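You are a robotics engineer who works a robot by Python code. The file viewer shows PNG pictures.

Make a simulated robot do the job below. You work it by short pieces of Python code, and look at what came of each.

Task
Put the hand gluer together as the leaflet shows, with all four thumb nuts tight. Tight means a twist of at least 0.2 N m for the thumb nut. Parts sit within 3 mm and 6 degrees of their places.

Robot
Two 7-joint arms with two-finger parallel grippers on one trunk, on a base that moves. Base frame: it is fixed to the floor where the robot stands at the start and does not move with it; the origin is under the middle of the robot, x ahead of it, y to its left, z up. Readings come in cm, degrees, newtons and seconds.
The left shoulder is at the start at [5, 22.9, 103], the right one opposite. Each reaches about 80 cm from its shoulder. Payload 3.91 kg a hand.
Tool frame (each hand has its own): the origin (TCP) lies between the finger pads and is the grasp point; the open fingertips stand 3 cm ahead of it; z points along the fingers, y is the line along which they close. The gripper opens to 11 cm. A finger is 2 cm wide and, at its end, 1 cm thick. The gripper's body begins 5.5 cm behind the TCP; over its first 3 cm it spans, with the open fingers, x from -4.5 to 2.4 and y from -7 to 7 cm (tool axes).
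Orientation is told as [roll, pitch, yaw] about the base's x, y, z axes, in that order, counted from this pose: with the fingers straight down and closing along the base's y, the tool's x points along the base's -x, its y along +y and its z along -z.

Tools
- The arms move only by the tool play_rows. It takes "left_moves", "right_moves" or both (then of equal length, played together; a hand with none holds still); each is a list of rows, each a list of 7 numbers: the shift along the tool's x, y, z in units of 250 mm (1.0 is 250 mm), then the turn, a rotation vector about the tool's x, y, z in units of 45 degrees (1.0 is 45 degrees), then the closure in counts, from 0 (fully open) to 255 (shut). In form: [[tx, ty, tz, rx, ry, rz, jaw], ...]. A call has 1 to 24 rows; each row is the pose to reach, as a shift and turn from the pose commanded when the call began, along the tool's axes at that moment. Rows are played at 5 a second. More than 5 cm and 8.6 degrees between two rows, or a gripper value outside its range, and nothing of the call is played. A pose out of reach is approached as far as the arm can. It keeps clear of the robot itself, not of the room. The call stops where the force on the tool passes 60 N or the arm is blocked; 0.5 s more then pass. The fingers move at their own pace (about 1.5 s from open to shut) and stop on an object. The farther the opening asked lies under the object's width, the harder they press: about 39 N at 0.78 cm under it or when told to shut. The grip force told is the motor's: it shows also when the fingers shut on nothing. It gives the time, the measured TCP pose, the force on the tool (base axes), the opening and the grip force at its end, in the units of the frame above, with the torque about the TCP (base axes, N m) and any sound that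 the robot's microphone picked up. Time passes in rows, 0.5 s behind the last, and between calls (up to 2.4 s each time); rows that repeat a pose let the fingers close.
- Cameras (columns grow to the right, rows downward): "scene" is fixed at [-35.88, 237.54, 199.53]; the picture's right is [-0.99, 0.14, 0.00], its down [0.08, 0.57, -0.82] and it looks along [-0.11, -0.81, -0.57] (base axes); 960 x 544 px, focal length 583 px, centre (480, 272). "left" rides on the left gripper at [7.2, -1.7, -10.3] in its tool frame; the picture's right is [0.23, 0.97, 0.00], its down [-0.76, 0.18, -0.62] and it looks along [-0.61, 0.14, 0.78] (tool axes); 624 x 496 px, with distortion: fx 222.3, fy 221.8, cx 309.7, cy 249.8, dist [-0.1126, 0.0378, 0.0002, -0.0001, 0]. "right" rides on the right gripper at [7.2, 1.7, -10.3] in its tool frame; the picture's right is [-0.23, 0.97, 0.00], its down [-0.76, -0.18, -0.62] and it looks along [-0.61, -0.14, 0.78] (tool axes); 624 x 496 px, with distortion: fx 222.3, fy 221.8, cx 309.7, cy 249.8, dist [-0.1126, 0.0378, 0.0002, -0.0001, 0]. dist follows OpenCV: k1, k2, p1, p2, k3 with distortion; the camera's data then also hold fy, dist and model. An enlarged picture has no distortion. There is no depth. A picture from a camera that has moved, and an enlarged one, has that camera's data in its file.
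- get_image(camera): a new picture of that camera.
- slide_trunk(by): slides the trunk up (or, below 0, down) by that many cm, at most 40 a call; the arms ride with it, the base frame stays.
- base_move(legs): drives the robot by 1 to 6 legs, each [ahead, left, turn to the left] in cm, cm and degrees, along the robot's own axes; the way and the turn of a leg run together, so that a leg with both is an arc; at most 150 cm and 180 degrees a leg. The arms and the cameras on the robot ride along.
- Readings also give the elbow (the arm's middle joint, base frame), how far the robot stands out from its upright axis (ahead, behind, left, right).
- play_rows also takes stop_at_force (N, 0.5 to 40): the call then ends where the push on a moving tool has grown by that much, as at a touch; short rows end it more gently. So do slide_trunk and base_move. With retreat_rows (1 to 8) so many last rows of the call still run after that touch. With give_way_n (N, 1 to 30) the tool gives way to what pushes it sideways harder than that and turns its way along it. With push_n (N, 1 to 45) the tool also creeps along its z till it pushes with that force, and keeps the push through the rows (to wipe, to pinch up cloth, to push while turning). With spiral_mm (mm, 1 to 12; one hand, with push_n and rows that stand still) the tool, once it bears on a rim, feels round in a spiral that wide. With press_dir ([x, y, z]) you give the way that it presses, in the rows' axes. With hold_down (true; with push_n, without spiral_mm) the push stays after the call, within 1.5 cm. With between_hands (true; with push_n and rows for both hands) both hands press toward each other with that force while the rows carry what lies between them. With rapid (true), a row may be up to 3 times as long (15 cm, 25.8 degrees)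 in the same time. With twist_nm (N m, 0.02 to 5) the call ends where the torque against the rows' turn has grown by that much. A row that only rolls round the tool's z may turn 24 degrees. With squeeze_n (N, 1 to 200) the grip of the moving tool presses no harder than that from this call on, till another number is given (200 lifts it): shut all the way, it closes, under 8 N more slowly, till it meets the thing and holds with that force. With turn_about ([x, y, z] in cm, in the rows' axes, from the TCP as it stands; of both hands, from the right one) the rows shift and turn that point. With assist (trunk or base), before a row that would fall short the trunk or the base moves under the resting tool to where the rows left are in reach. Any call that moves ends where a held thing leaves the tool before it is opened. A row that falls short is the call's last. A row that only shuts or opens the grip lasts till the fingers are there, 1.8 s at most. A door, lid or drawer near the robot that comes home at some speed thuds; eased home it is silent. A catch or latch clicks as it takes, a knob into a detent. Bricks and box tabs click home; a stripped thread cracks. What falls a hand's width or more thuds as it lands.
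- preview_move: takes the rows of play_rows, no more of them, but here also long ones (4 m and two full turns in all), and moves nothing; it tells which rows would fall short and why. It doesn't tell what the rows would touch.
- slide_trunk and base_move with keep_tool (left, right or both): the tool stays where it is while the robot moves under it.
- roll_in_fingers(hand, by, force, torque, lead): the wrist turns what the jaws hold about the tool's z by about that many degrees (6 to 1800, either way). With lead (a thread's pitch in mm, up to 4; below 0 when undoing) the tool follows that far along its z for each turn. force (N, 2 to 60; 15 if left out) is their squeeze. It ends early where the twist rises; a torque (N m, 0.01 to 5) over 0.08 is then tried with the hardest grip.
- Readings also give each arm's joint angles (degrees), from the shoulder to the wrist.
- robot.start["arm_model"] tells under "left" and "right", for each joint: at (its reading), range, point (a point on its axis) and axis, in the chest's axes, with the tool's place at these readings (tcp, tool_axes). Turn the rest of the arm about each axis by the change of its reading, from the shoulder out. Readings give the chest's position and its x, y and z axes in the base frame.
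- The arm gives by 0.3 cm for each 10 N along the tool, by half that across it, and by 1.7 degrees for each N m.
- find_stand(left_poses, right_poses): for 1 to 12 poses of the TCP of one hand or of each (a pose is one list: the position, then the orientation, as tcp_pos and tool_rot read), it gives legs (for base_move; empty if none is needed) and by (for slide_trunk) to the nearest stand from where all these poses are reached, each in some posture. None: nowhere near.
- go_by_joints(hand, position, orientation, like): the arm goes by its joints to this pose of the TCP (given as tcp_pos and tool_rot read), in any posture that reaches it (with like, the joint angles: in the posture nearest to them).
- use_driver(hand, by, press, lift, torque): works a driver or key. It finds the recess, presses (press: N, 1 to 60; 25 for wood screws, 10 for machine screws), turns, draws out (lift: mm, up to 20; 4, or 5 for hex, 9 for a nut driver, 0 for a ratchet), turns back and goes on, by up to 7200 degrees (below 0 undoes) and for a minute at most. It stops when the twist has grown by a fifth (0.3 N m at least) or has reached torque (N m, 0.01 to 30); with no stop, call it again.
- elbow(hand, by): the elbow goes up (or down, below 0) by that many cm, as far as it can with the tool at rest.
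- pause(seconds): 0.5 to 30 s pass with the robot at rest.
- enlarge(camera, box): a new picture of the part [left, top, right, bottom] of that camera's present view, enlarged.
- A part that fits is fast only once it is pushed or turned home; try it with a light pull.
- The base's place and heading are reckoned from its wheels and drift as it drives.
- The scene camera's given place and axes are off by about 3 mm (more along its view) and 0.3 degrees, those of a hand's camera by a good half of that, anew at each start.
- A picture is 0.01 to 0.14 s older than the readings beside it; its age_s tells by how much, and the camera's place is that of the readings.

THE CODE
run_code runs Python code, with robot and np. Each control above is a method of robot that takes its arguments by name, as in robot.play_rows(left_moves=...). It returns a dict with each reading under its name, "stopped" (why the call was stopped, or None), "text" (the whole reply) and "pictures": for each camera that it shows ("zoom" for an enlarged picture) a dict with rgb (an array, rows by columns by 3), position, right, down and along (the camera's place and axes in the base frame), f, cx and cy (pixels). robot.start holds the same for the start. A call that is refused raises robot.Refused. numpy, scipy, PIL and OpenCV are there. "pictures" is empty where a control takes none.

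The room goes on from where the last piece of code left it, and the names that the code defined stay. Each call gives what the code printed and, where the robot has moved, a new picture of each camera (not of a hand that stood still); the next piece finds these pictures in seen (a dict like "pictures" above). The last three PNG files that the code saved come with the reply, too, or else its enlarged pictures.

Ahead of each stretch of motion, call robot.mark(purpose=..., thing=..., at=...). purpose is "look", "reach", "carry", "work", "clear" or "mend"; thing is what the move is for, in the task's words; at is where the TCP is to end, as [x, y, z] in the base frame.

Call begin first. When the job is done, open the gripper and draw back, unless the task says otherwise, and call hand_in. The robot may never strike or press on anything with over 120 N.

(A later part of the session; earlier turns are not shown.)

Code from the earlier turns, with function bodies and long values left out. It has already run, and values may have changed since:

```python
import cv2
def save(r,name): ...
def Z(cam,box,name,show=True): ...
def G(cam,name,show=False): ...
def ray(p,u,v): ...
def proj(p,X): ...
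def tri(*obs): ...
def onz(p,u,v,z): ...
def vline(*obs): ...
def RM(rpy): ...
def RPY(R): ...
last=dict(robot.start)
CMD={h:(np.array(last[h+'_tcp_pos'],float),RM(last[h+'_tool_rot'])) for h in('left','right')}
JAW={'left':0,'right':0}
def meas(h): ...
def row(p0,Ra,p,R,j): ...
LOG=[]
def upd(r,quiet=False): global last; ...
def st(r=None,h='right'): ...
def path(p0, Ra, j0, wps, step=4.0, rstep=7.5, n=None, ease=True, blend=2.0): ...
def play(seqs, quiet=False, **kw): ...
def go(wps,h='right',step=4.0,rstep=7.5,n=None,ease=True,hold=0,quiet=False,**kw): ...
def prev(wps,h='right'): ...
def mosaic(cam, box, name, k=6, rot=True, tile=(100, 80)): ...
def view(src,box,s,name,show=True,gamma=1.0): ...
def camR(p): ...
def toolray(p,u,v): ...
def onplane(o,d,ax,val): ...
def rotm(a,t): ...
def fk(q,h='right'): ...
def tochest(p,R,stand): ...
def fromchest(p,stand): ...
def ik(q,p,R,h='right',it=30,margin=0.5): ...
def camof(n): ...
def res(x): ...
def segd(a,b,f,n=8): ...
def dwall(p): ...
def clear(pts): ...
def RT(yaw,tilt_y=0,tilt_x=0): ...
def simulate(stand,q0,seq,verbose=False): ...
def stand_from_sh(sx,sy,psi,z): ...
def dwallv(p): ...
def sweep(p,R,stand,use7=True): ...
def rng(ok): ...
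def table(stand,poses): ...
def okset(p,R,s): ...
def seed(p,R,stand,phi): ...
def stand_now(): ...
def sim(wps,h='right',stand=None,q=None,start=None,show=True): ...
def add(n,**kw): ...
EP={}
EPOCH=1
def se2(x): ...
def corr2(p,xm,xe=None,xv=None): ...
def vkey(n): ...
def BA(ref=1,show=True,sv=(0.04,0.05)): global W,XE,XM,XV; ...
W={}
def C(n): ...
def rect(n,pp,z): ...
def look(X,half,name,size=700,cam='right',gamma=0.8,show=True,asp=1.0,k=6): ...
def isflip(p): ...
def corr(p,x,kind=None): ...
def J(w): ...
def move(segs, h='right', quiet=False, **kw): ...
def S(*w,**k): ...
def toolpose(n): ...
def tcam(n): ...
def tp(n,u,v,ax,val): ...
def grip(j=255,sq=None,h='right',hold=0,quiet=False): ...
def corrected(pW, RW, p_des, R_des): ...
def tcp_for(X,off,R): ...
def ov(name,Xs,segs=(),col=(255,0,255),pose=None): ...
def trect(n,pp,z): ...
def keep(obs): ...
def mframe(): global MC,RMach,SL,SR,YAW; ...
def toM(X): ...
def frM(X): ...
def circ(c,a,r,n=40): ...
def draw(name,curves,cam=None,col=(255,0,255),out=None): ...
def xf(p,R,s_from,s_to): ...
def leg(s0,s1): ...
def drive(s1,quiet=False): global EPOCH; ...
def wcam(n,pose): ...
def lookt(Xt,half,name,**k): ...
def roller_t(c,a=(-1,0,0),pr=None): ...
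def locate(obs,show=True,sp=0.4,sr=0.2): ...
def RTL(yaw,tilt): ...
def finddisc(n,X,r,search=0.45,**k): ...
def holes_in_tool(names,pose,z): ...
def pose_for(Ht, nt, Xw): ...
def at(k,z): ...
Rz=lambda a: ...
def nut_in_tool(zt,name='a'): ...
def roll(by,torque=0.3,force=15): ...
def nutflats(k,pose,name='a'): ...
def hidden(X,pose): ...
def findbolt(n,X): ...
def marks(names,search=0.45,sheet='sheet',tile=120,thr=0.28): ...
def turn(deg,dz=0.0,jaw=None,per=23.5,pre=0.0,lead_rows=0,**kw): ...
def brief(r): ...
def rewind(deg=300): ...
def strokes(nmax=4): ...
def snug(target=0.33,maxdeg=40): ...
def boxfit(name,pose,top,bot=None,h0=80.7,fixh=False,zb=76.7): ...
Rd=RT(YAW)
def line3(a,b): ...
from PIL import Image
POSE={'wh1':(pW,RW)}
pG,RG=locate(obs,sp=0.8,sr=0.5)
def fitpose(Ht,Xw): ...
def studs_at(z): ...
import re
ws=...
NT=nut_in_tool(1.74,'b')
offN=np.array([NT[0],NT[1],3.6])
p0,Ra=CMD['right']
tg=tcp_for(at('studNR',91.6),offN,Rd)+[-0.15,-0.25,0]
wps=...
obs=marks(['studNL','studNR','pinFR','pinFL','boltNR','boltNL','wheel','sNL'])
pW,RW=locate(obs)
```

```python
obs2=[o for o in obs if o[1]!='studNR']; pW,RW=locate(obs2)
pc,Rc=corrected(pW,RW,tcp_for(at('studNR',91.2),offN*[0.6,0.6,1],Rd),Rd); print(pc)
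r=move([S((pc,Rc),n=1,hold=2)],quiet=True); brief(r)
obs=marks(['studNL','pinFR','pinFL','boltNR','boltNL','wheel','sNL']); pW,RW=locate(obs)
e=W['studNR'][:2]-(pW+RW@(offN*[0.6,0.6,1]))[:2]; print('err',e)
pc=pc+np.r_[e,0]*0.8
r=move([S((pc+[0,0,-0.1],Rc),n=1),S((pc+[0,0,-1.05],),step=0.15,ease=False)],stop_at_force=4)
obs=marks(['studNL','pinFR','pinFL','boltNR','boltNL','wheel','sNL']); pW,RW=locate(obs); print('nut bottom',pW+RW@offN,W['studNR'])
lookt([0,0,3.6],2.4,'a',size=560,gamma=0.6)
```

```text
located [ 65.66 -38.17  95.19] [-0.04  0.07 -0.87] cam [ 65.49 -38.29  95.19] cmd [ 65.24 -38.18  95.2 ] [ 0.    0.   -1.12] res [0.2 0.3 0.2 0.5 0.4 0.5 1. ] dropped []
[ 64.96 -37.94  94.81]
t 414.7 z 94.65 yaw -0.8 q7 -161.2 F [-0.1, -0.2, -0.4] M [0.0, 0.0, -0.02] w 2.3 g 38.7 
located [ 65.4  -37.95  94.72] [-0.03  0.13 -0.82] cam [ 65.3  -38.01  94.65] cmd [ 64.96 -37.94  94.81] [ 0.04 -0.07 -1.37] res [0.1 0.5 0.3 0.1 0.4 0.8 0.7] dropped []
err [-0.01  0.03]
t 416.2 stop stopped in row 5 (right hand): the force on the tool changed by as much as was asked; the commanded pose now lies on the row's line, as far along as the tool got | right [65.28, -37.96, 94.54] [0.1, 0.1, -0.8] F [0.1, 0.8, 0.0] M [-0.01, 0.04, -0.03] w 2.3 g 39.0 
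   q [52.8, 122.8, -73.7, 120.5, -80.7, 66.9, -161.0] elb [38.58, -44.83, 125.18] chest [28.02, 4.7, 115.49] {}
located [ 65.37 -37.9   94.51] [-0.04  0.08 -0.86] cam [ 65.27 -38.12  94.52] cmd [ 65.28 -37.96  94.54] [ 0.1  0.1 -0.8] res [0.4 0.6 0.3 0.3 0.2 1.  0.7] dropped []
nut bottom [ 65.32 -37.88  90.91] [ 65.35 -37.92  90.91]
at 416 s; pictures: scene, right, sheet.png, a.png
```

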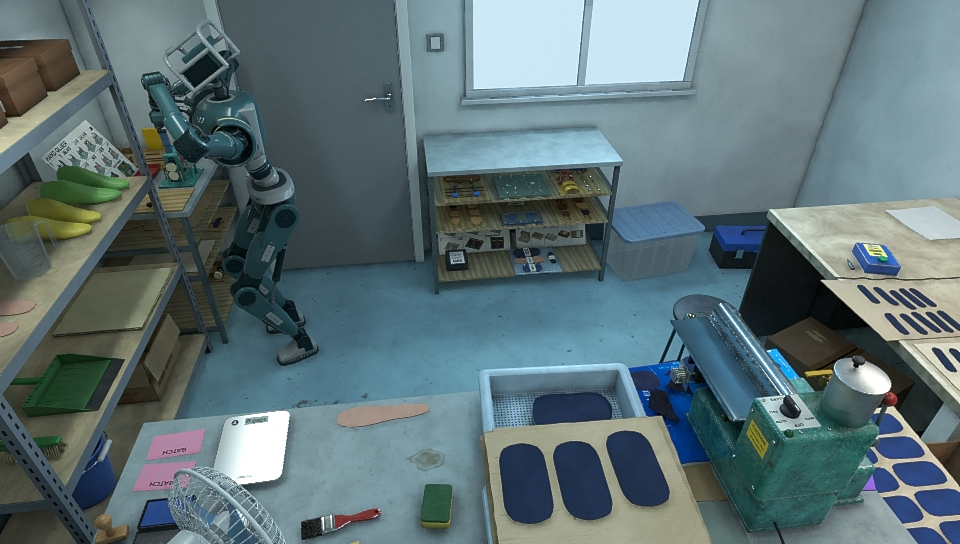

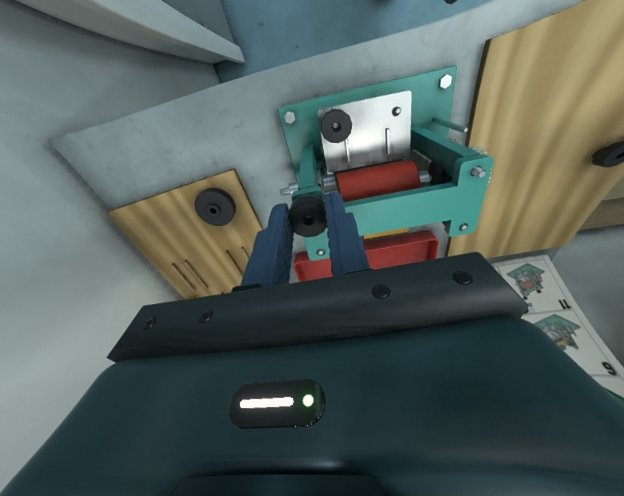

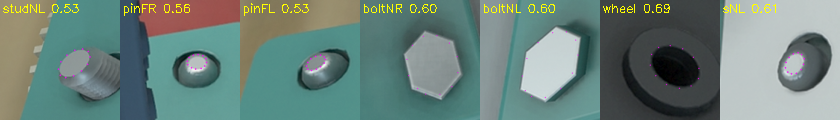

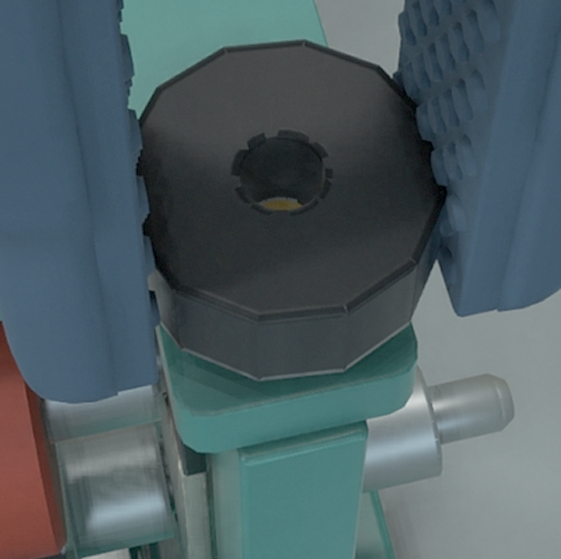

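```python
print({k:W[k] for k in W if k in('sNR','sFR','sNL','sFL','studNR','studNL','nutA','nut3','nut4')})
for t in LOG:
    if not t or 'right_width' not in t: continue
    tt=float(re.search(r'time: ([\d.]+)',t).group(1))
    if 210<tt<300:
        g=lambda k: re.search(k+r': (.*)',t).group(1)
        print(tt,g('right_tcp_pos'),g('right_tool_rot'),g('right_force'),g('right_moment'),g('right_width'),t[:40].replace('\n',' ') if not t.startswith('time') else '')
print(LOG[-1][:400])
```

```text
{'studNR': array([ 65.35, -37.92,  90.91]), 'studNL': array([ 65.57, -26.33,  90.94]), 'sFL': array([ 73.62, -29.58,  83.49]), 'sNR': array([ 61.92, -34.77,  83.93]), 'sNL': array([ 62.02, -29.36,  83.5 ]), 'sFR': array([ 73.51, -34.98,  83.91]), 'nut3': array([ 80.02, -12.1 ,  78.63]), 'nut4': array([85.77, -4.76, 78.59])}
211.5 [73.3, -35.14, 86.8] [0.5, 0.2, 133.6] [0.3, 0.0, -0.2] [0.03, -0.01, -0.04] 3.91 
214.6 [85.62, -4.8, 82.71] [-0.2, -0.2, 179.7] [-0.7, 0.5, 0.3] [-0.01, -0.01, 0.01] 3.91 
216.1 [85.77, -5.08, 80.35] [-0.1, 0.1, -177.7] [0.0, 0.1, 0.3] [-0.03, -0.02, 0.01] 3.91 
217.2 [85.71, -4.93, 80.48] [0.0, 0.1, -177.6] [-1.1, 0.5, 0.2] [0.02, 0.0, -0.02] 2.52 
220.3 [72.7, -22.67, 96.23] [-0.4, 0.2, -82.4] [0.3, 0.0, -0.5] [0.01, 0.02, -0.02] 2.52 
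223.3 [61.96, -34.62, 88.4] [0.1, 0.2, -0.5] [-0.5, -0.9, -0.2] [0.0, -0.01, 0.01] 2.52 
225.7 [61.84, -34.87, 87.23] [0.1, -0.2, 0.0] [-0.2, 0.9, -1.0] [0.05, -0.03, 0.0] 2.52 
228.8 [61.73, -34.76, 87.11] [-0.1, 0.0, 60.2] [0.4, 0.1, 0.6] [0.03, 0.01, 0.02] 2.52 
233.3 [61.61, -34.82, 87.08] [0.2, 0.1, 0.0] [-1.0, 3.6, -0.7] [0.06, -0.04, 0.05] 2.4 
236.8 [61.68, -34.77, 86.99] [-0.3, 0.0, 60.0] [-0.4, 1.2, 0.3] [-0.01, -0.03, -0.04] 2.34 
241.1 [61.81, -34.89, 87.0] [0.4, -0.5, 0.3] [0.3, 2.0, -0.3] [0.0, 0.04, 0.0] 2.5 
244.2 [61.66, -34.72, 86.95] [-0.3, 0.0, 60.2] [-1.3, 1.1, -0.5] [-0.01, -0.04, 0.02] 2.49 
249.0 [61.66, -34.72, 86.98] [0.3, -0.1, 0.2] [0.4, 0.0, 2.4] [0.07, 0.02, 0.03] 2.5 
252.1 [61.79, -34.86, 86.82] [-0.2, -0.1, 59.9] [0.1, 2.8, 2.7] [0.06, -0.01, 0.06] 2.49 
256.9 [61.62, -34.76, 86.77] [0.1, -0.3, 0.3] [-0.6, 1.3, 0.0] [0.0, -0.02, -0.01] 2.34 
263.0 [61.74, -34.88, 86.75] [-0.1, -0.1, 84.2] [-0.6, 1.2, -0.5] [-0.03, 0.01, 0.05] 2.29 
267.1 [61.8, -34.78, 86.98] [0.2, -0.1, -5.8] [0.2, 2.9, 0.0] [0.05, 0.02, 0.01] 2.29 
269.8 [61.81, -34.76, 86.97] [0.2, -0.1, -60.3] [-0.1, 1.1, 0.4] [0.03, -0.04, -0.11] 2.29 
274.1 [61.81, -34.75, 86.97] [0.3, -0.2, -70.3] [0.1, 1.0, 2.2] [-0.02, 0.02, -0.1] 2.29 
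275.0 [61.82, -34.75, 86.97] [0.2, -0.3, -71.1] [-0.9, -0.2, 3.3] [0.0, 0.08, 0.35] 2.29 
278.6 [73.26, -34.96, 86.73] [-0.1, -0.1, -79.7] [0.6, 0.5, -0.1] [0.0, 0.0, -0.05] 3.41 
279.3 [73.26, -35.17, 86.67] [0.0, -0.1, -79.7] [0.3, 0.4, 0.3] [0.06, -0.09, -0.03] 2.43 
280.0 [73.26, -35.18, 86.67] [-0.1, -0.2, -81.4] [-2.5, 1.3, -0.8] [0.03, 0.01, 0.07] 2.43 
281.5 [73.27, -35.13, 86.67] [-0.2, 0.2, -87.5] [-1.1, -1.9, -0.3] [-0.07, 0.04, -0.1] 2.33 
282.8 [73.26, -35.13, 86.67] [-0.1, 0.2, -92.9] [-0.3, 0.7, -0.4] [0.0, 0.01, 0.22] 2.31 
284.2 [73.27, -35.13, 86.67] [0.0, 0.1, -98.9] [-0.1, -1.1, 1.7] [0.0, 0.07, 0.29] 2.31 
285.3 [73.27, -35.13, 86.67] [0.0, 0.1, -102.7] [0.8, -0.4, -0.5] [0.02, -0.03, 0.21] 2.31 
287.0 [73.28, -35.13, 86.67] [-0.2, 0.2, -108.5] [0.8, -0.1, -0.5] [-0.04, -0.02, 0.27] 2.31 
288.2 [73.28, -35.14, 86.67] [-0.1, 0.3, -112.7] [0.8, 0.3, 0.3] [0.02, -0.01, 0.26] 2.31 
289.5 [73.29, -35.13, 86.67] [0.0, 0.0, -118.1] [0.4, -0.4, 0.8] [-0.09, 0.06, 0.35] 2.31 
294.2 [71.68, -11.18, 84.76] [-0.1, 0.3, 15.4] [0.0, 0.4, -0.2] [-0.03, 0.02, 0.02] 3.3 
295.2 [71.75, -11.3, 82.7] [-0.1, -0.1, 16.4] [-1.2, 1.2, 0.0] [0.0, -0.02, -0.03] 3.3 
296.9 [71.89, -11.34, 82.88] [-0.1, -0.1, 16.4] [-0.8, -0.3, 2.5] [-0.02, 0.06, 0.04] 1.92 
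299.5 [67.87, -26.65, 95.78] [-0.1, 0.3, -0.5] [-0.3, -0.5, 0.1] [-0.01, 0.06, 0.0] 1.92 
time: 416.2
left_tcp_pos: [42.21, 33.17, 120.98]
left_tool_rot: [0.1, 0.1, -0.4]
left_force: [-0.4, 0.1, 0.3]
left_moment: [0.0, 0.0, 0.0]
left_width: 11.02
left_grip_force: 0.0
left_joint angles: [130.5, 59.8, -74.8, 127.6, -39.3, 112.9, -118.1]
left_elbow: [28.55, 56.62, 126.92]
right_tcp_pos: [65.28, -37.96, 94.54]
right_tool_rot: [0.1, 0.1, -0.8]
right_force: [0.1, 0.8, 0.0]
right_moment: [-0.
at 416 s; pictures: none, as the robot has not moved
```

```python
robot.mark(purpose="work",thing="thumb nut on the right bridge stud",at=list(CMD['right'][0]-[0,0,0.7]))
r=turn(300,dz=0.0,lead_rows=3,push_n=4,twist_nm=0.12,quiet=True); brief(r); print(r['text'][:300]); print(r['right_tcp_pos'])
obs=marks(['studNL','pinFR','pinFL','boltNR','boltNL','boltFR','boltFL','wheel','sNL','sFL']); pW,RW=locate(obs); print('nut bottom',pW+RW@offN,W['studNR'])
lookt([0,0,3.6],2.4,'a',size=560,gamma=0.6)
```

```text
t 420.2 z 94.13 yaw 58.9 q7 127.9 F [-3.3, -2.0, 2.7] M [-0.01, 0.03, 0.01] w 2.3 g 39.0 
time: 420.2
left_tcp_pos: [42.18, 33.17, 120.99]
left_tool_rot: [0.1, 0.0, -0.4]
left_force: [0.8, 0.3, 0.1]
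left_moment: [-0.01, -0.01, 0.02]
left_width: 11.02
left_grip_force: 0.0
left_joint angles: [130.5, 59.8, -74.8, 127.6, -39.3, 112.9, -118.1]
left_elbow: [28.55, 56.62, 126.92]
right_tcp_pos:
[65.23, -37.93, 94.13]
located [ 65.3  -37.99  94.18] [-0.13  0.14 59.09] cam [ 65.25 -38.18  94.09] cmd [ 65.23 -37.93  94.13] [-0.2  0.1 58.9] res [0.4 1.1 0.5 0.3 0.9] dropped ['boltNR']
nut bottom [ 65.27 -38.03  90.58] [ 65.35 -37.92  90.91]
at 420 s; pictures: scene, right, sheet.png, a.png
```

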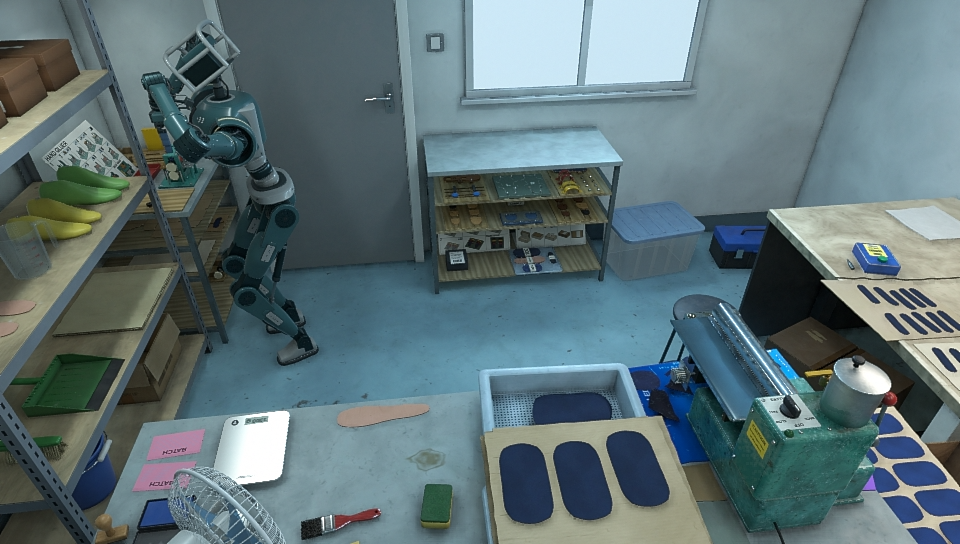

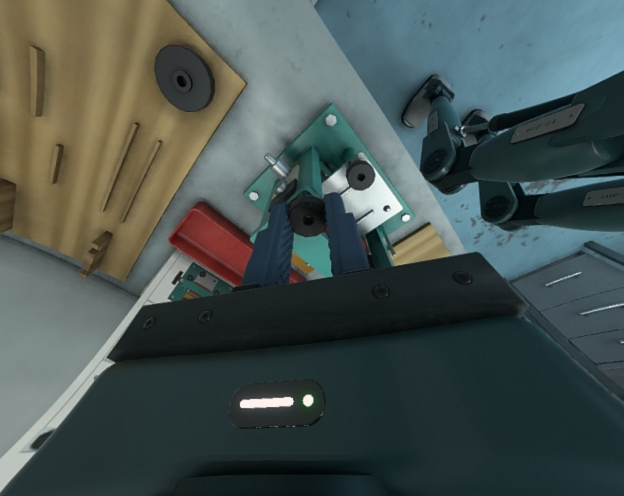

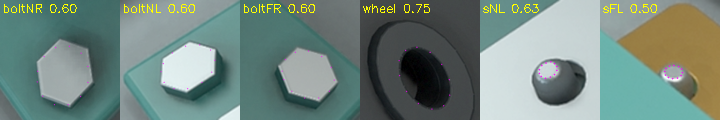

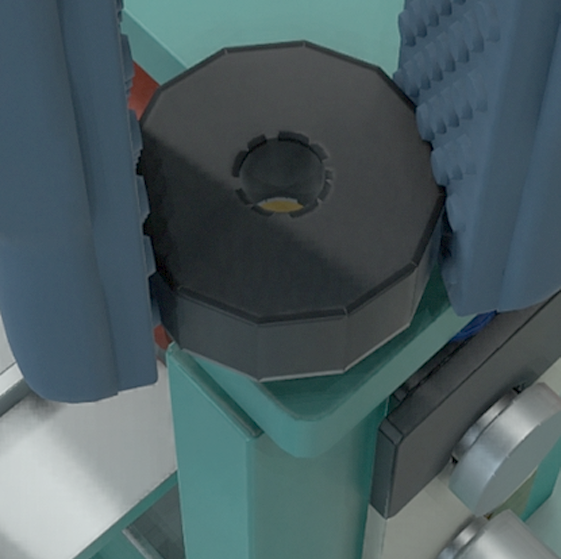

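```python
look(W['wheel']-[0,0,0.8],3.6,'wh3',size=700,gamma=0.5); POSE['wh3']=(pW,RW)
look(W['wheel'],1.2,'wh4',size=600,gamma=0.35); POSE['wh4']=(pW,RW)
look(frM([0,-8.6,81.35]),2.0,'sh1',size=600,gamma=0.7); POSE['sh1']=(pW,RW)
```

```text
at 420 s; pictures: wh3.png, wh4.png, sh1.png
```

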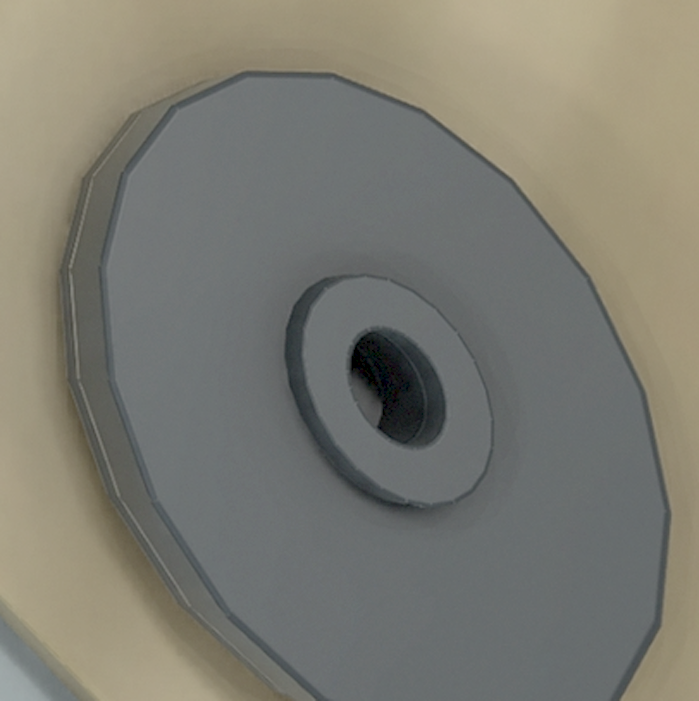

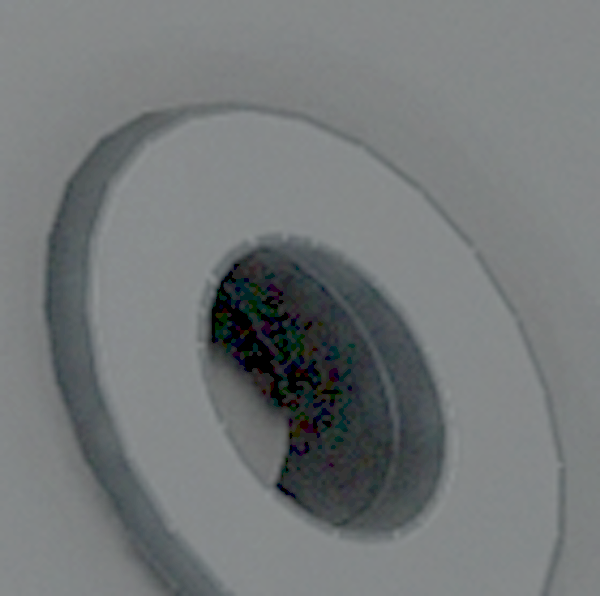

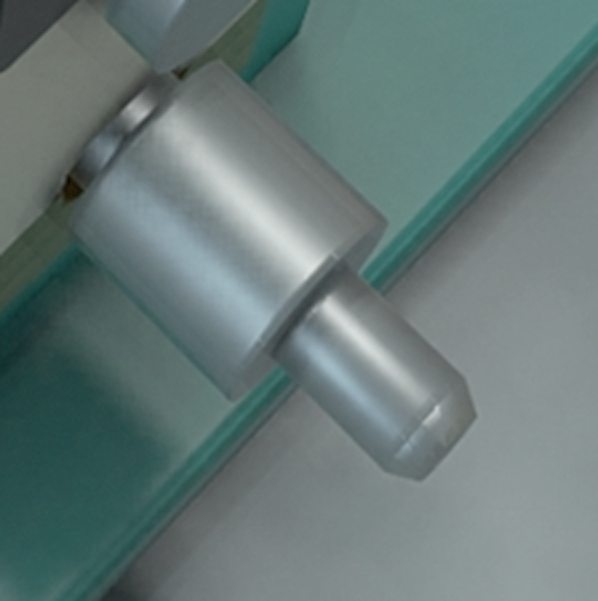

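```python
CMD['right']=(CMD['right'][0]+[-0.03,-0.02,0.03],CMD['right'][1]) if False else CMD['right']
r=strokes(4)
obs=marks(['studNL','pinFR','pinFL','boltNR','boltNL','boltFR','boltFL','wheel','sNL','sFL']); pW,RW=locate(obs)
for zt in (1.74,1.8): nut_in_tool(zt)
```

```text
t 424.6 z 93.92 yaw -0.8 q7 -161.3 F [0.7, -2.5, 0.5] M [-0.07, 0.01, 0.01] w 2.43 g 38.8 
t 427.6 z 93.74 yaw 58.9 q7 128.8 F [-1.3, -0.6, 0.4] M [-0.07, 0.01, 0.03] w 2.43 g 39.3 
t 431.6 z 93.95 yaw -1.2 q7 -161.0 F [0.0, -1.0, 0.0] M [-0.01, -0.02, 0.01] w 2.43 g 38.8 
t 434.7 z 93.97 yaw 58.8 q7 129.1 F [-2.8, 2.8, -0.4] M [-0.06, 0.01, -0.03] w 2.43 g 38.6 
t 438.7 z 93.85 yaw -0.8 q7 -161.1 F [1.1, -2.0, -0.6] M [-0.08, -0.02, -0.03] w 2.31 g 38.9 
t 441.8 z 93.74 yaw 58.8 q7 130.5 F [-2.3, -0.1, 0.1] M [-0.03, 0.01, 0.03] w 2.31 g 39.1 
t 445.8 z 93.64 yaw -1.2 q7 -160.5 F [-0.3, -1.9, 0.8] M [-0.09, 0.01, 0.06] w 2.43 g 39.2 
t 448.7 z 93.68 yaw 107.4 q7 85.9 F [-0.2, -0.5, 0.3] M [-0.02, -0.04, -0.05] w 2.43 g 39.4 stopped in row 12 (right hand): the torque grew by the amount asked; the commanded pose is
located [ 65.36 -37.84  93.61] [  0.11  -0.02 107.44] cam [ 65.28 -38.08  93.75] cmd [ 65.13 -37.88  93.68] [  0.2   0.  107.4] res [0.2 1.2 1.2 0.2 0.4 0.5] dropped []
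nut in tool [0.12 0.01 1.74] 0.52
nut in tool [0.08 0.01 1.8 ] 0.51
at 449 s; pictures: scene, right, sheet.png, a.png
```

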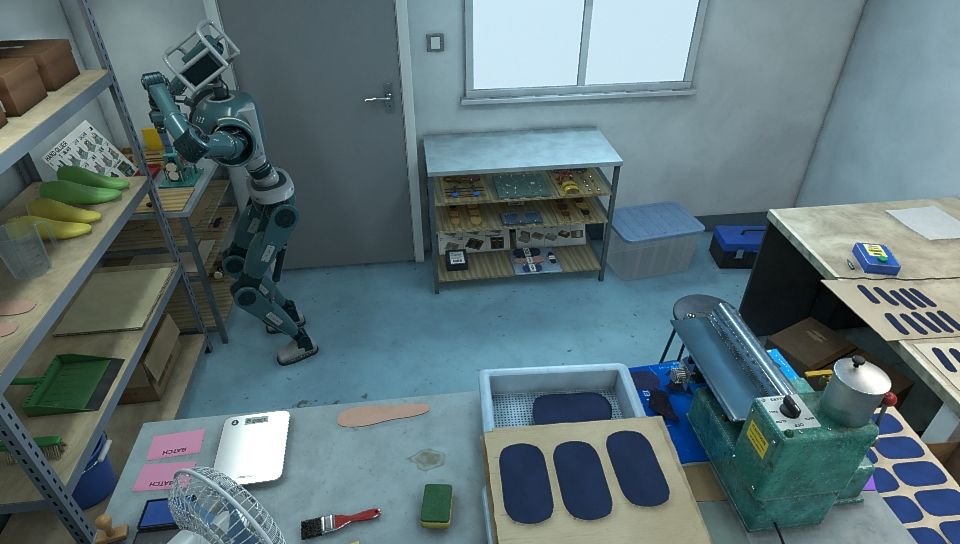

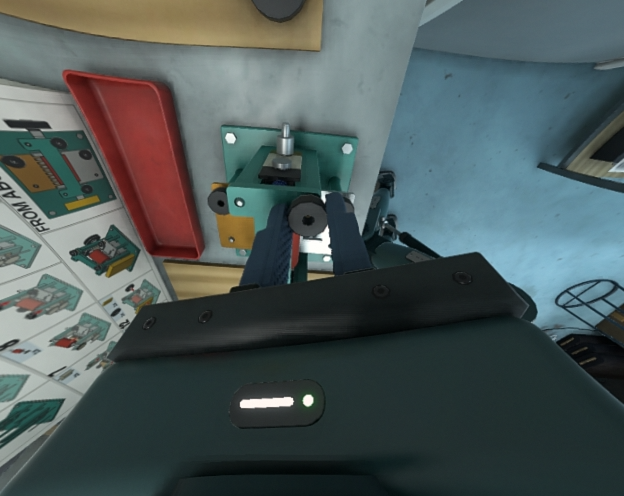

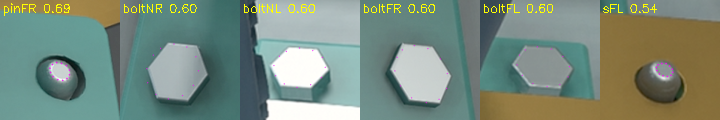

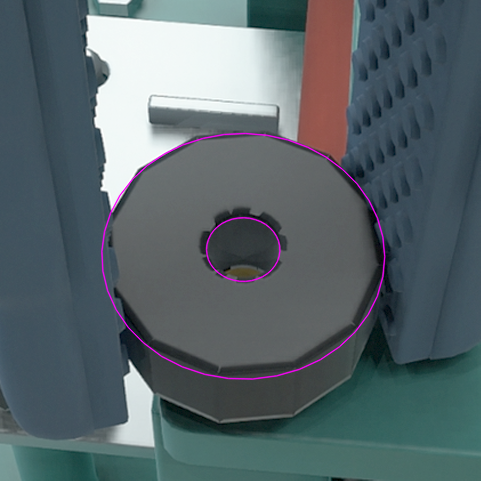

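```python
r=turn(64,dz=0.01,per=6,twist_nm=0.3,squeeze_n=200,quiet=True); brief(r)
print(r['text'].split('\n')[0][:200]); print([l for l in r['text'].split('\n') if 'allow' in l])
```

```text
t 452.8 z 93.55 yaw 44.2 q7 142.8 F [4.0, -0.3, -0.4] M [0.01, 0.09, 0.28] w 2.43 g 38.9 
time: 452.8
["right joints allow a turn about the tool's z of: [70.0, -320.0]"]
at 453 s; pictures: scene, right
```

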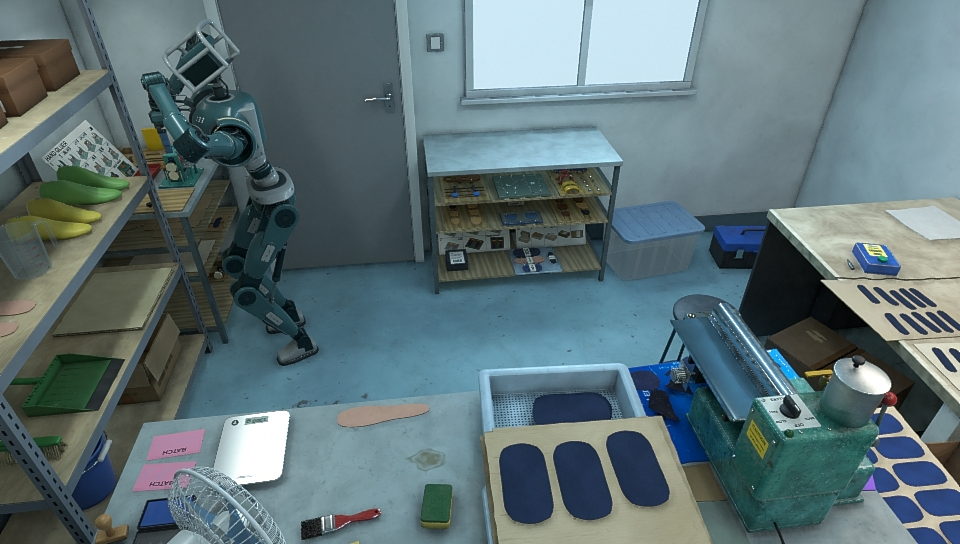

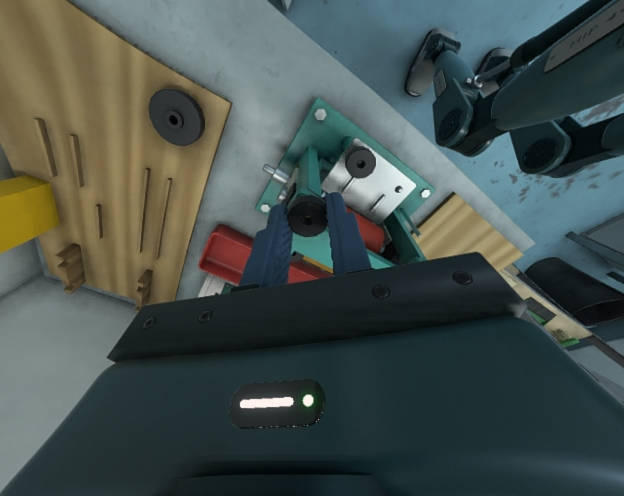

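```python
def turn_hold(deg,per=4,hold=3,**kw):
    p,R=CMD['right']; j=JAW['right']; n=int(np.ceil(abs(deg)/per))
    s=[(p,R@rotm([0,0,1],np.radians(deg*i/n)),j) for i in range(1,n+1)]; s+=[s[-1]]*hold
    return play({'right':s},True,**kw)
r=turn_hold(13); brief(r); print([l for l in r['text'].split('\n') if 'right' in l and ('moment' in l or 'force' in l)], [l for l in r['text'].split('\n') if 'sound' in l or 'mean' in l])
obs=marks(['studNL','pinFR','pinFL','boltNR','boltNL','boltFR','boltFL','wheel','sNL','sFL']); pW,RW=locate(obs)
look([89.4,-66.8,84],8,'gd2',size=700); POSE['gd2']=(pW,RW)
```

```text
t 454.3 z 93.55 yaw 30.2 q7 155.6 F [3.7, -0.3, 0.7] M [-0.01, 0.03, 0.16] w 2.43 g 39.2 
['right_force: [3.7, -0.3, 0.7]', 'right_mean force: [2.75, -0.96, 0.52]', 'right_moment: [-0.01, 0.03, 0.16]', 'right_grip_force: 39.2'] ['left_mean force: [-0.18, -0.27, 0.05]', 'right_mean force: [2.75, -0.96, 0.52]']
located [ 65.38 -37.9   93.7 ] [ 0.06  0.04 30.39] cam [ 65.19 -38.12  93.68] cmd [ 65.13 -37.88  93.67] [ 0.04  0.19 30.4 ] res [1.  0.3 0.5 0.9] dropped []
at 454 s; pictures: scene, right, sheet.png, gd2.png
```

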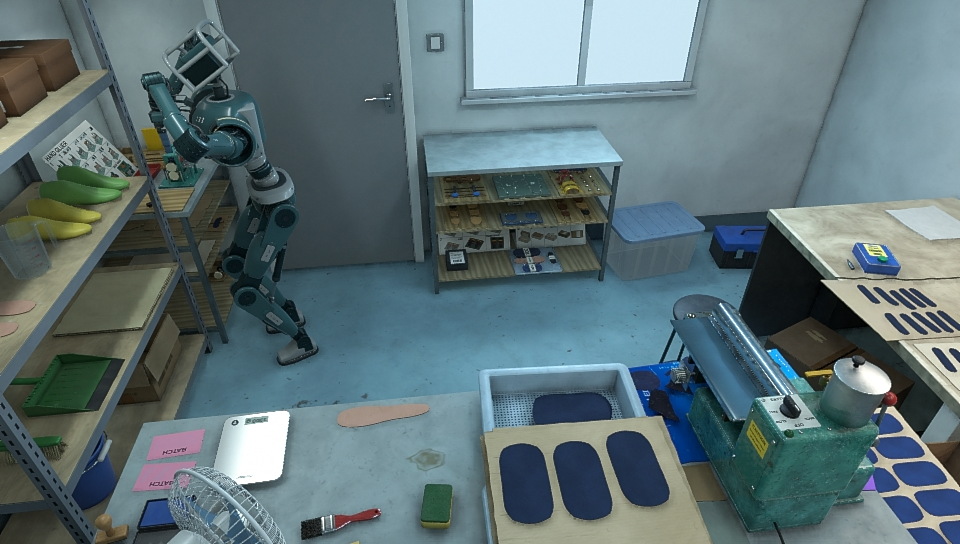

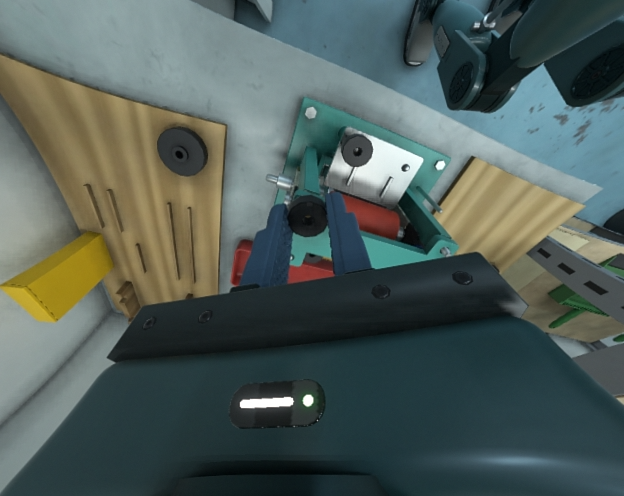

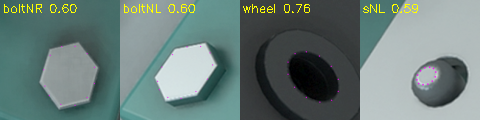

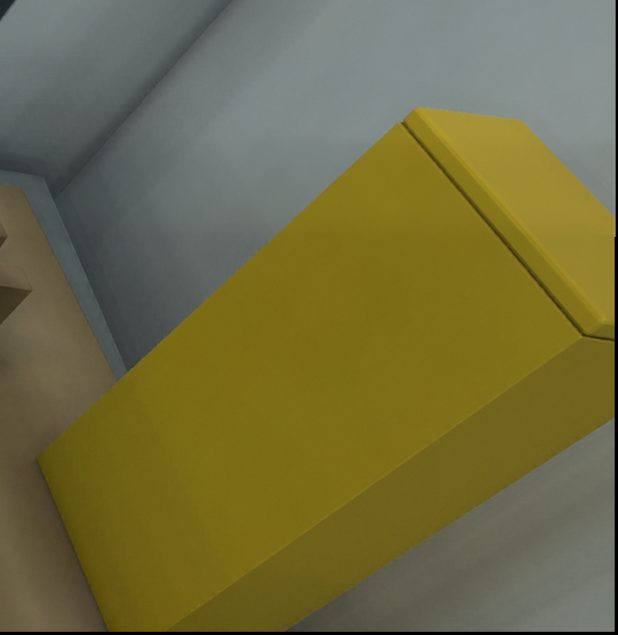

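```python
print(LOG[-1][-700:])
for i in range(5):
    r=turn(1.5,per=0.75,quiet=True); brief(r)
    if r['right_moment'][2]>=0.32: break
nut_in_tool(1.85)
```

```text
, 112.7, -118.1]
left_elbow: [28.67, 56.07, 127.09]
right_tcp_pos: [65.29, -37.97, 93.55]
right_tool_rot: [0.1, -0.1, 30.2]
right_force: [3.7, -0.3, 0.7]
right_mean force: [2.75, -0.96, 0.52]
right_moment: [-0.01, 0.03, 0.16]
right_width: 2.43
right_grip_force: 39.2
right_joint angles: [10.5, 133.9, -58.6, 120.5, -57.8, 38.2, 155.6]
right_elbow: [45.8, -38.39, 135.41]
right joints allow a turn about the tool's z of: [50.0, -340.0]
trunk travel left (down, up): [-37.4, 12.9]
robot x, y, heading: [28.3, 4.19, 19.7]
stands out: [29.5, 29.5, 55.0, 58.5]
chest position: [28.12, 4.54, 115.49]
chest axes: [[0.9428, 0.3335, -0.0003], [-0.3335, 0.9428, 0.0002], [0.0003, -0.0001, 1.0]]
stops so far: 1
t 455.0 z 93.55 yaw 29.5 q7 156.4 F [3.1, -0.1, 1.3] M [0.05, 0.02, 0.31] w 2.43 g 39.5 
t 455.6 z 93.54 yaw 27.9 q7 157.4 F [2.9, -2.1, 0.7] M [0.05, -0.05, 0.28] w 2.43 g 39.2 
t 456.1 z 93.54 yaw 26.5 q7 158.7 F [2.2, -2.0, 1.1] M [-0.01, -0.04, 0.31] w 2.43 g 39.1 
t 456.6 z 93.54 yaw 25.1 q7 159.8 F [3.4, -1.7, 0.2] M [0.0, 0.03, 0.27] w 2.43 g 39.0 
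t 457.4 z 93.54 yaw 23.3 q7 161.5 F [3.3, -3.4, 0.2] M [0.0, 0.0, 0.29] w 2.47 g 38.9 
nut in tool [ 0.04 -0.01  1.85] 0.57
at 457 s; pictures: scene, right, a.png
```

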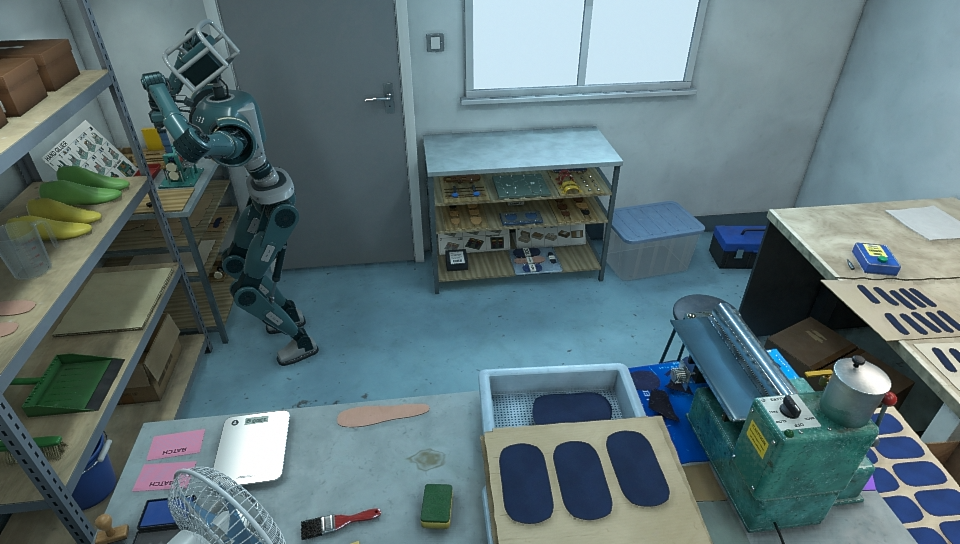

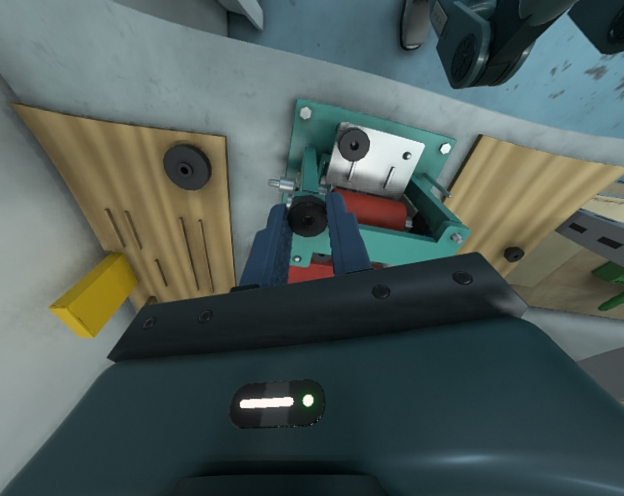

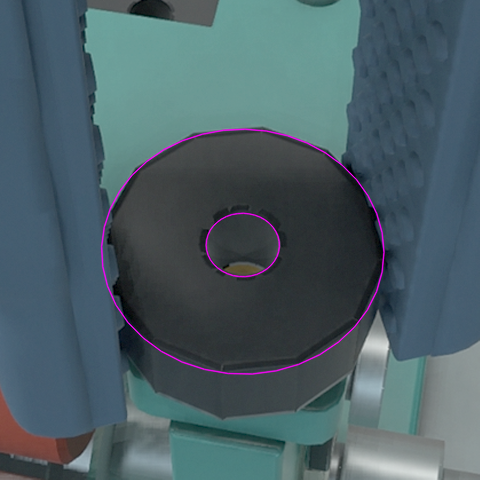

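```python
obs=marks(['studNL','pinFR','pinFL','boltNR','boltNL','boltFR','boltFL','wheel','sNL','sFL','nut2'],sheet='s2'); pW,RW=locate(obs)
look([89.4,-66.8,84],8,'gd3',size=700,show=False); POSE['gd3']=(pW,RW)
p0,Ra=CMD['right']
def RY(y): return RT(y)
tg=np.r_[W['nut2'][:2],84.0]+[-0.1,-0.35,0]
rows=[(p0,Ra,J(3.6))]+[(p0,Ra@rotm([0,0,1],-np.radians(23.5*i)),J(3.6)) for i in (1,2)]
y0=RPY(rows[-1][1])[2]-360; print(y0)
wps=[(p0+[0,0,3.2],RY(y0+8)),(p0+[1,4,4.2],RY(y0+22)),(np.r_[69.5,-20,97],RY(y0+58)),(np.r_[tg[:2]+[-0.8,-5],92],RY(-185)),(tg+[0,-0.8,3],RY(-180)),(tg,RY(-180))]
q=np.array(last['right_joint angles']); q[6]-=47
sim(wps,q=q,start=rows[-1][:2])
```

```text
located [ 65.36 -37.91  93.7 ] [ 0.13  0.03 23.32] cam [ 65.22 -38.01  93.64] cmd [ 65.13 -37.88  93.67] [ 0.02  0.2  22.9 ] res [0.4 0.7 0.9 0.8 0.8 0.5 0.6] dropped []
-290.0998314139306
  sim clear  12.1 err  0.0 [ 14. 138. -58. 121. -54.  43. 106.] [ 44. -38. 137.]
  sim clear  12.3 err  0.0 [ 14. 138. -50. 125. -57.  46. 102.] [ 44. -37. 137.]
  sim clear  12.4 err  0.0 [ -8. 131. -13. 130. -67.  50. 101.] [ 53. -36. 135.]
  sim clear   8.0 err  0.0 [-43. 139.  20. 122. -73.  46.  77.] [ 64. -28. 132.]
  sim clear   3.8 err  0.0 [-57. 146.  26. 115. -77.  41.  79.] [ 68. -23. 128.]
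  sim clear   3.0 err  0.0 [-64. 146.  30. 112. -83.  41.  83.] [ 69. -23. 125.]
at 457 s; pictures: s2.png
```

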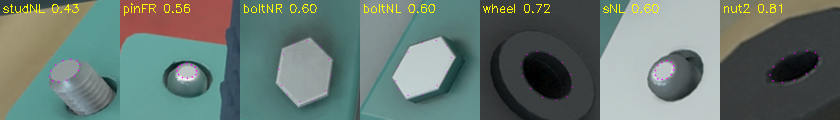

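```python
robot.mark(purpose="clear",thing="thumb nut on the right bridge stud",at=list(p0+[0,0,3.2]))
rows=[(p0,Ra,J(3.6))]+[(p0,Ra@rotm([0,0,1],-np.radians(23.5*i)),J(3.6)) for i in range(1,6)]
r=play({'right':rows})
```

```text
t 459.9 stop None | right [65.2, -37.95, 93.58] [0.1, -0.4, 140.5] F [-0.5, 0.6, -0.1] M [-0.02, 0.02, 0.01] w 3.57 g 0.0 
   q [29.0, 126.9, -64.4, 120.5, -71.8, 51.2, 54.2] elb [41.59, -41.92, 131.01] chest [28.07, 4.63, 115.61] {}
at 460 s; pictures: scene, right
```

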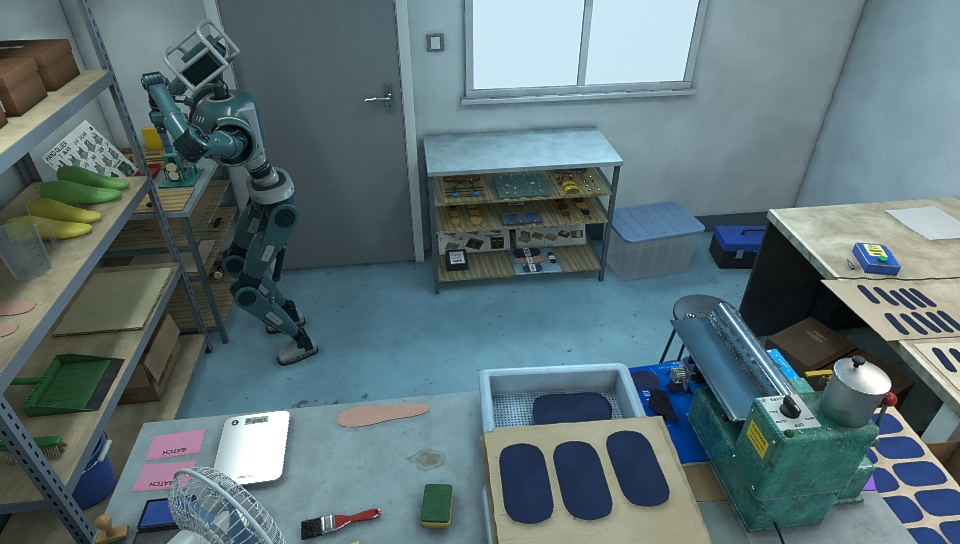

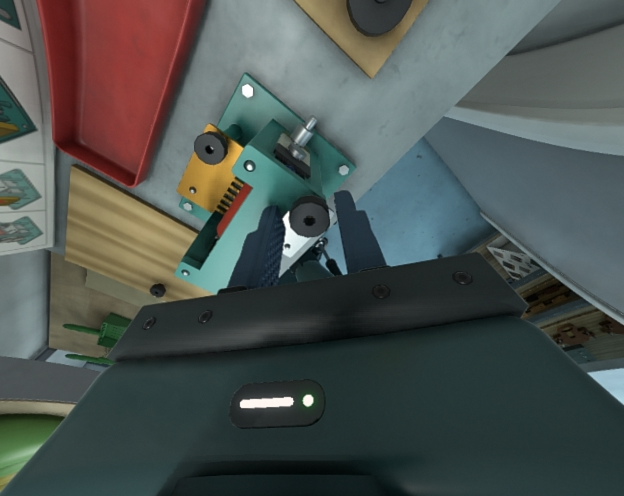

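```python
p0,Ra=CMD['right']
robot.mark(purpose="reach",thing="last thumb nut",at=list(tg-[0,0,3.5]))
wps=[(p0+[0,0,3.0],RY(-214)),(p0+[1,4,4.0],RY(-205)),(np.r_[69.5,-20,97],RY(-185)),(np.r_[tg[:2]+[-0.8,-7],91],RY(-180)),(tg+[0,-1.5,1.5],RY(-180),J(3.9))]
sim([w[:2] for w in wps])
r=move([S(*wps,step=3.6)])
obs=marks(['nut2','gN','gF','boltNL','boltFL']); print([o[1] for o in obs])
if obs: pW,RW=locate(obs)
```

```text
sim clear   8.1 err  0.0 [ 32. 130. -62. 121. -69.  56.  47.] [ 40. -42. 132.]
  sim clear   7.9 err  0.0 [ 30. 128. -54. 125. -70.  59.  47.] [ 41. -42. 132.]
  sim clear   6.8 err  0.0 [  7. 101. -12. 130. -84.  79.  62.] [ 52. -44. 122.]
  sim clear   9.9 err  0.0 [-49. 127.  27. 122. -82.  55.  72.] [ 63. -33. 127.]
  sim clear   4.5 err  0.0 [-63. 140.  32. 114. -85.  46.  81.] [ 68. -26. 125.]
t 463.3 stop None | right [73.5, -4.36, 85.59] [-0.2, -0.1, 179.9] F [-0.2, 0.4, -0.6] M [-0.04, -0.04, 0.0] w 3.96 g 0.1 
   q [37.7, 48.0, -46.1, 114.1, -119.5, 102.4, 69.2] elb [61.52, -31.25, 99.13] chest [28.09, 4.59, 115.41] {}
['nut2', 'gN', 'boltFL']
located [73.63 -4.16 85.56] [  -0.07   -0.15 -179.92] cam [73.63 -4.44 85.62] cmd [73.39 -4.5  85.5 ] [   0.    0. -180.] res [0.1 0.4 0.5] dropped []
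at 463 s; pictures: scene, right, sheet.png
```

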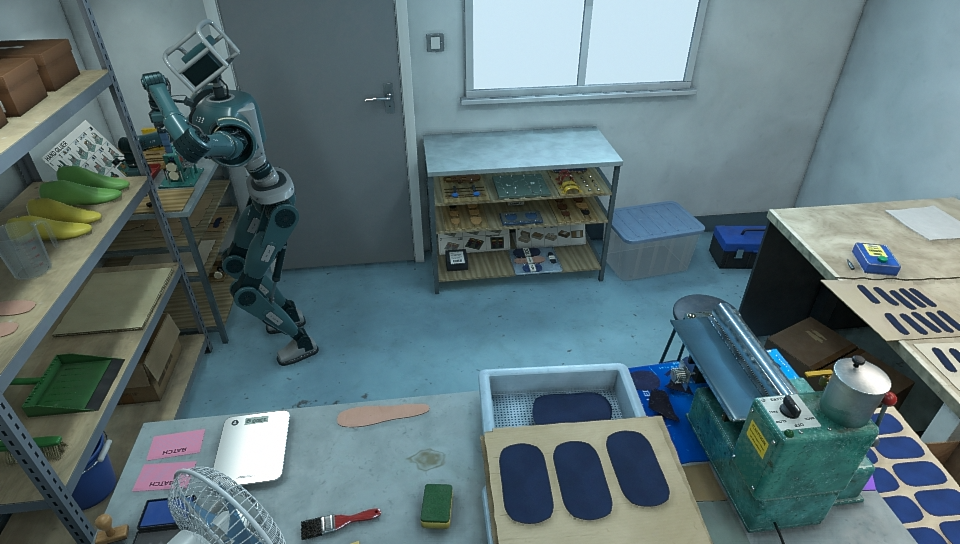

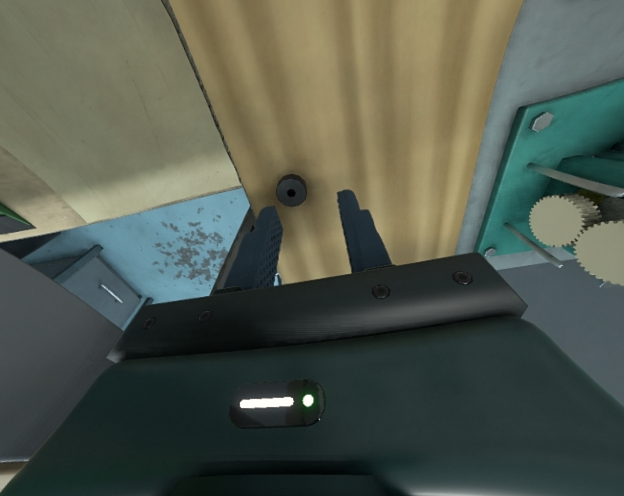

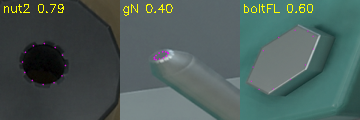

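```python
g=G('right','_g'); EP['_g']=EPOCH; q=wcam('_g',(pW,RW))
for uv in [(5,254),(40,291),(80,333),(100,357)]:
    print(uv,[onz(q,*uv,z).round(1) for z in (90.6,89,92)])
print('body edge',tp('_g',108,357,2,-5.5),tp('_g',527,312,2,-5.5))
for uv in [(0,460),(50,415),(100,368)]: print(uv,[tp('_g',*uv,0,x).round(1) for x in (2.4,1.0,0)])
```

```text
(5, 254) [array([78.7,  4.4, 90.6]), array([78.1,  7.7, 89. ]), array([79.2,  1.5, 92. ])]
(40, 291) [array([77. ,  5.3, 90.6]), array([75.9,  8.9, 89. ]), array([78. ,  2.1, 92. ])]
(80, 333) [array([74.3,  6.6, 90.6]), array([72.2, 10.6, 89. ]), array([76. ,  3.1, 92. ])]
(100, 357) [array([72. ,  7.8, 90.6]), array([69.2, 12.2, 89. ]), array([74.4,  4. , 92. ])]
body edge [ -0.91 -10.26  -5.5 ] [-1.33  8.15 -5.5 ]
(0, 460) [array([ 2.4, -5.8, -9.2]), array([ 1. , -8.1, -9. ]), array([ 0. , -9.7, -8.8])]
(50, 415) [array([ 2.4, -5.6, -8.7]), array([ 1. , -7.8, -8.2]), array([ 0. , -9.5, -7.9])]
(100, 368) [array([ 2.4, -5.2, -7.7]), array([ 1. , -7.3, -7. ]), array([ 0. , -8.9, -6.5])]
at 463 s; pictures: none, as the robot has not moved
```

```python
g=G('right','_g'); img=(255*(g['rgb']/255.)**0.6).astype(np.uint8)[150:496,0:300]; Image.fromarray(cv2.resize(img,None,fx=2.5,fy=2.5,interpolation=cv2.INTER_CUBIC)).save('a.png')
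z=robot.enlarge(camera='scene',box=[60,120,220,210]); Image.fromarray(z['pictures']['zoom']['rgb']).save('b.png')
z=robot.enlarge(camera='left',box=[40,130,290,330]); Image.fromarray(z['pictures']['zoom']['rgb']).save('c.png')
```

```text
at 463 s; pictures: a.png, b.png, c.png
```

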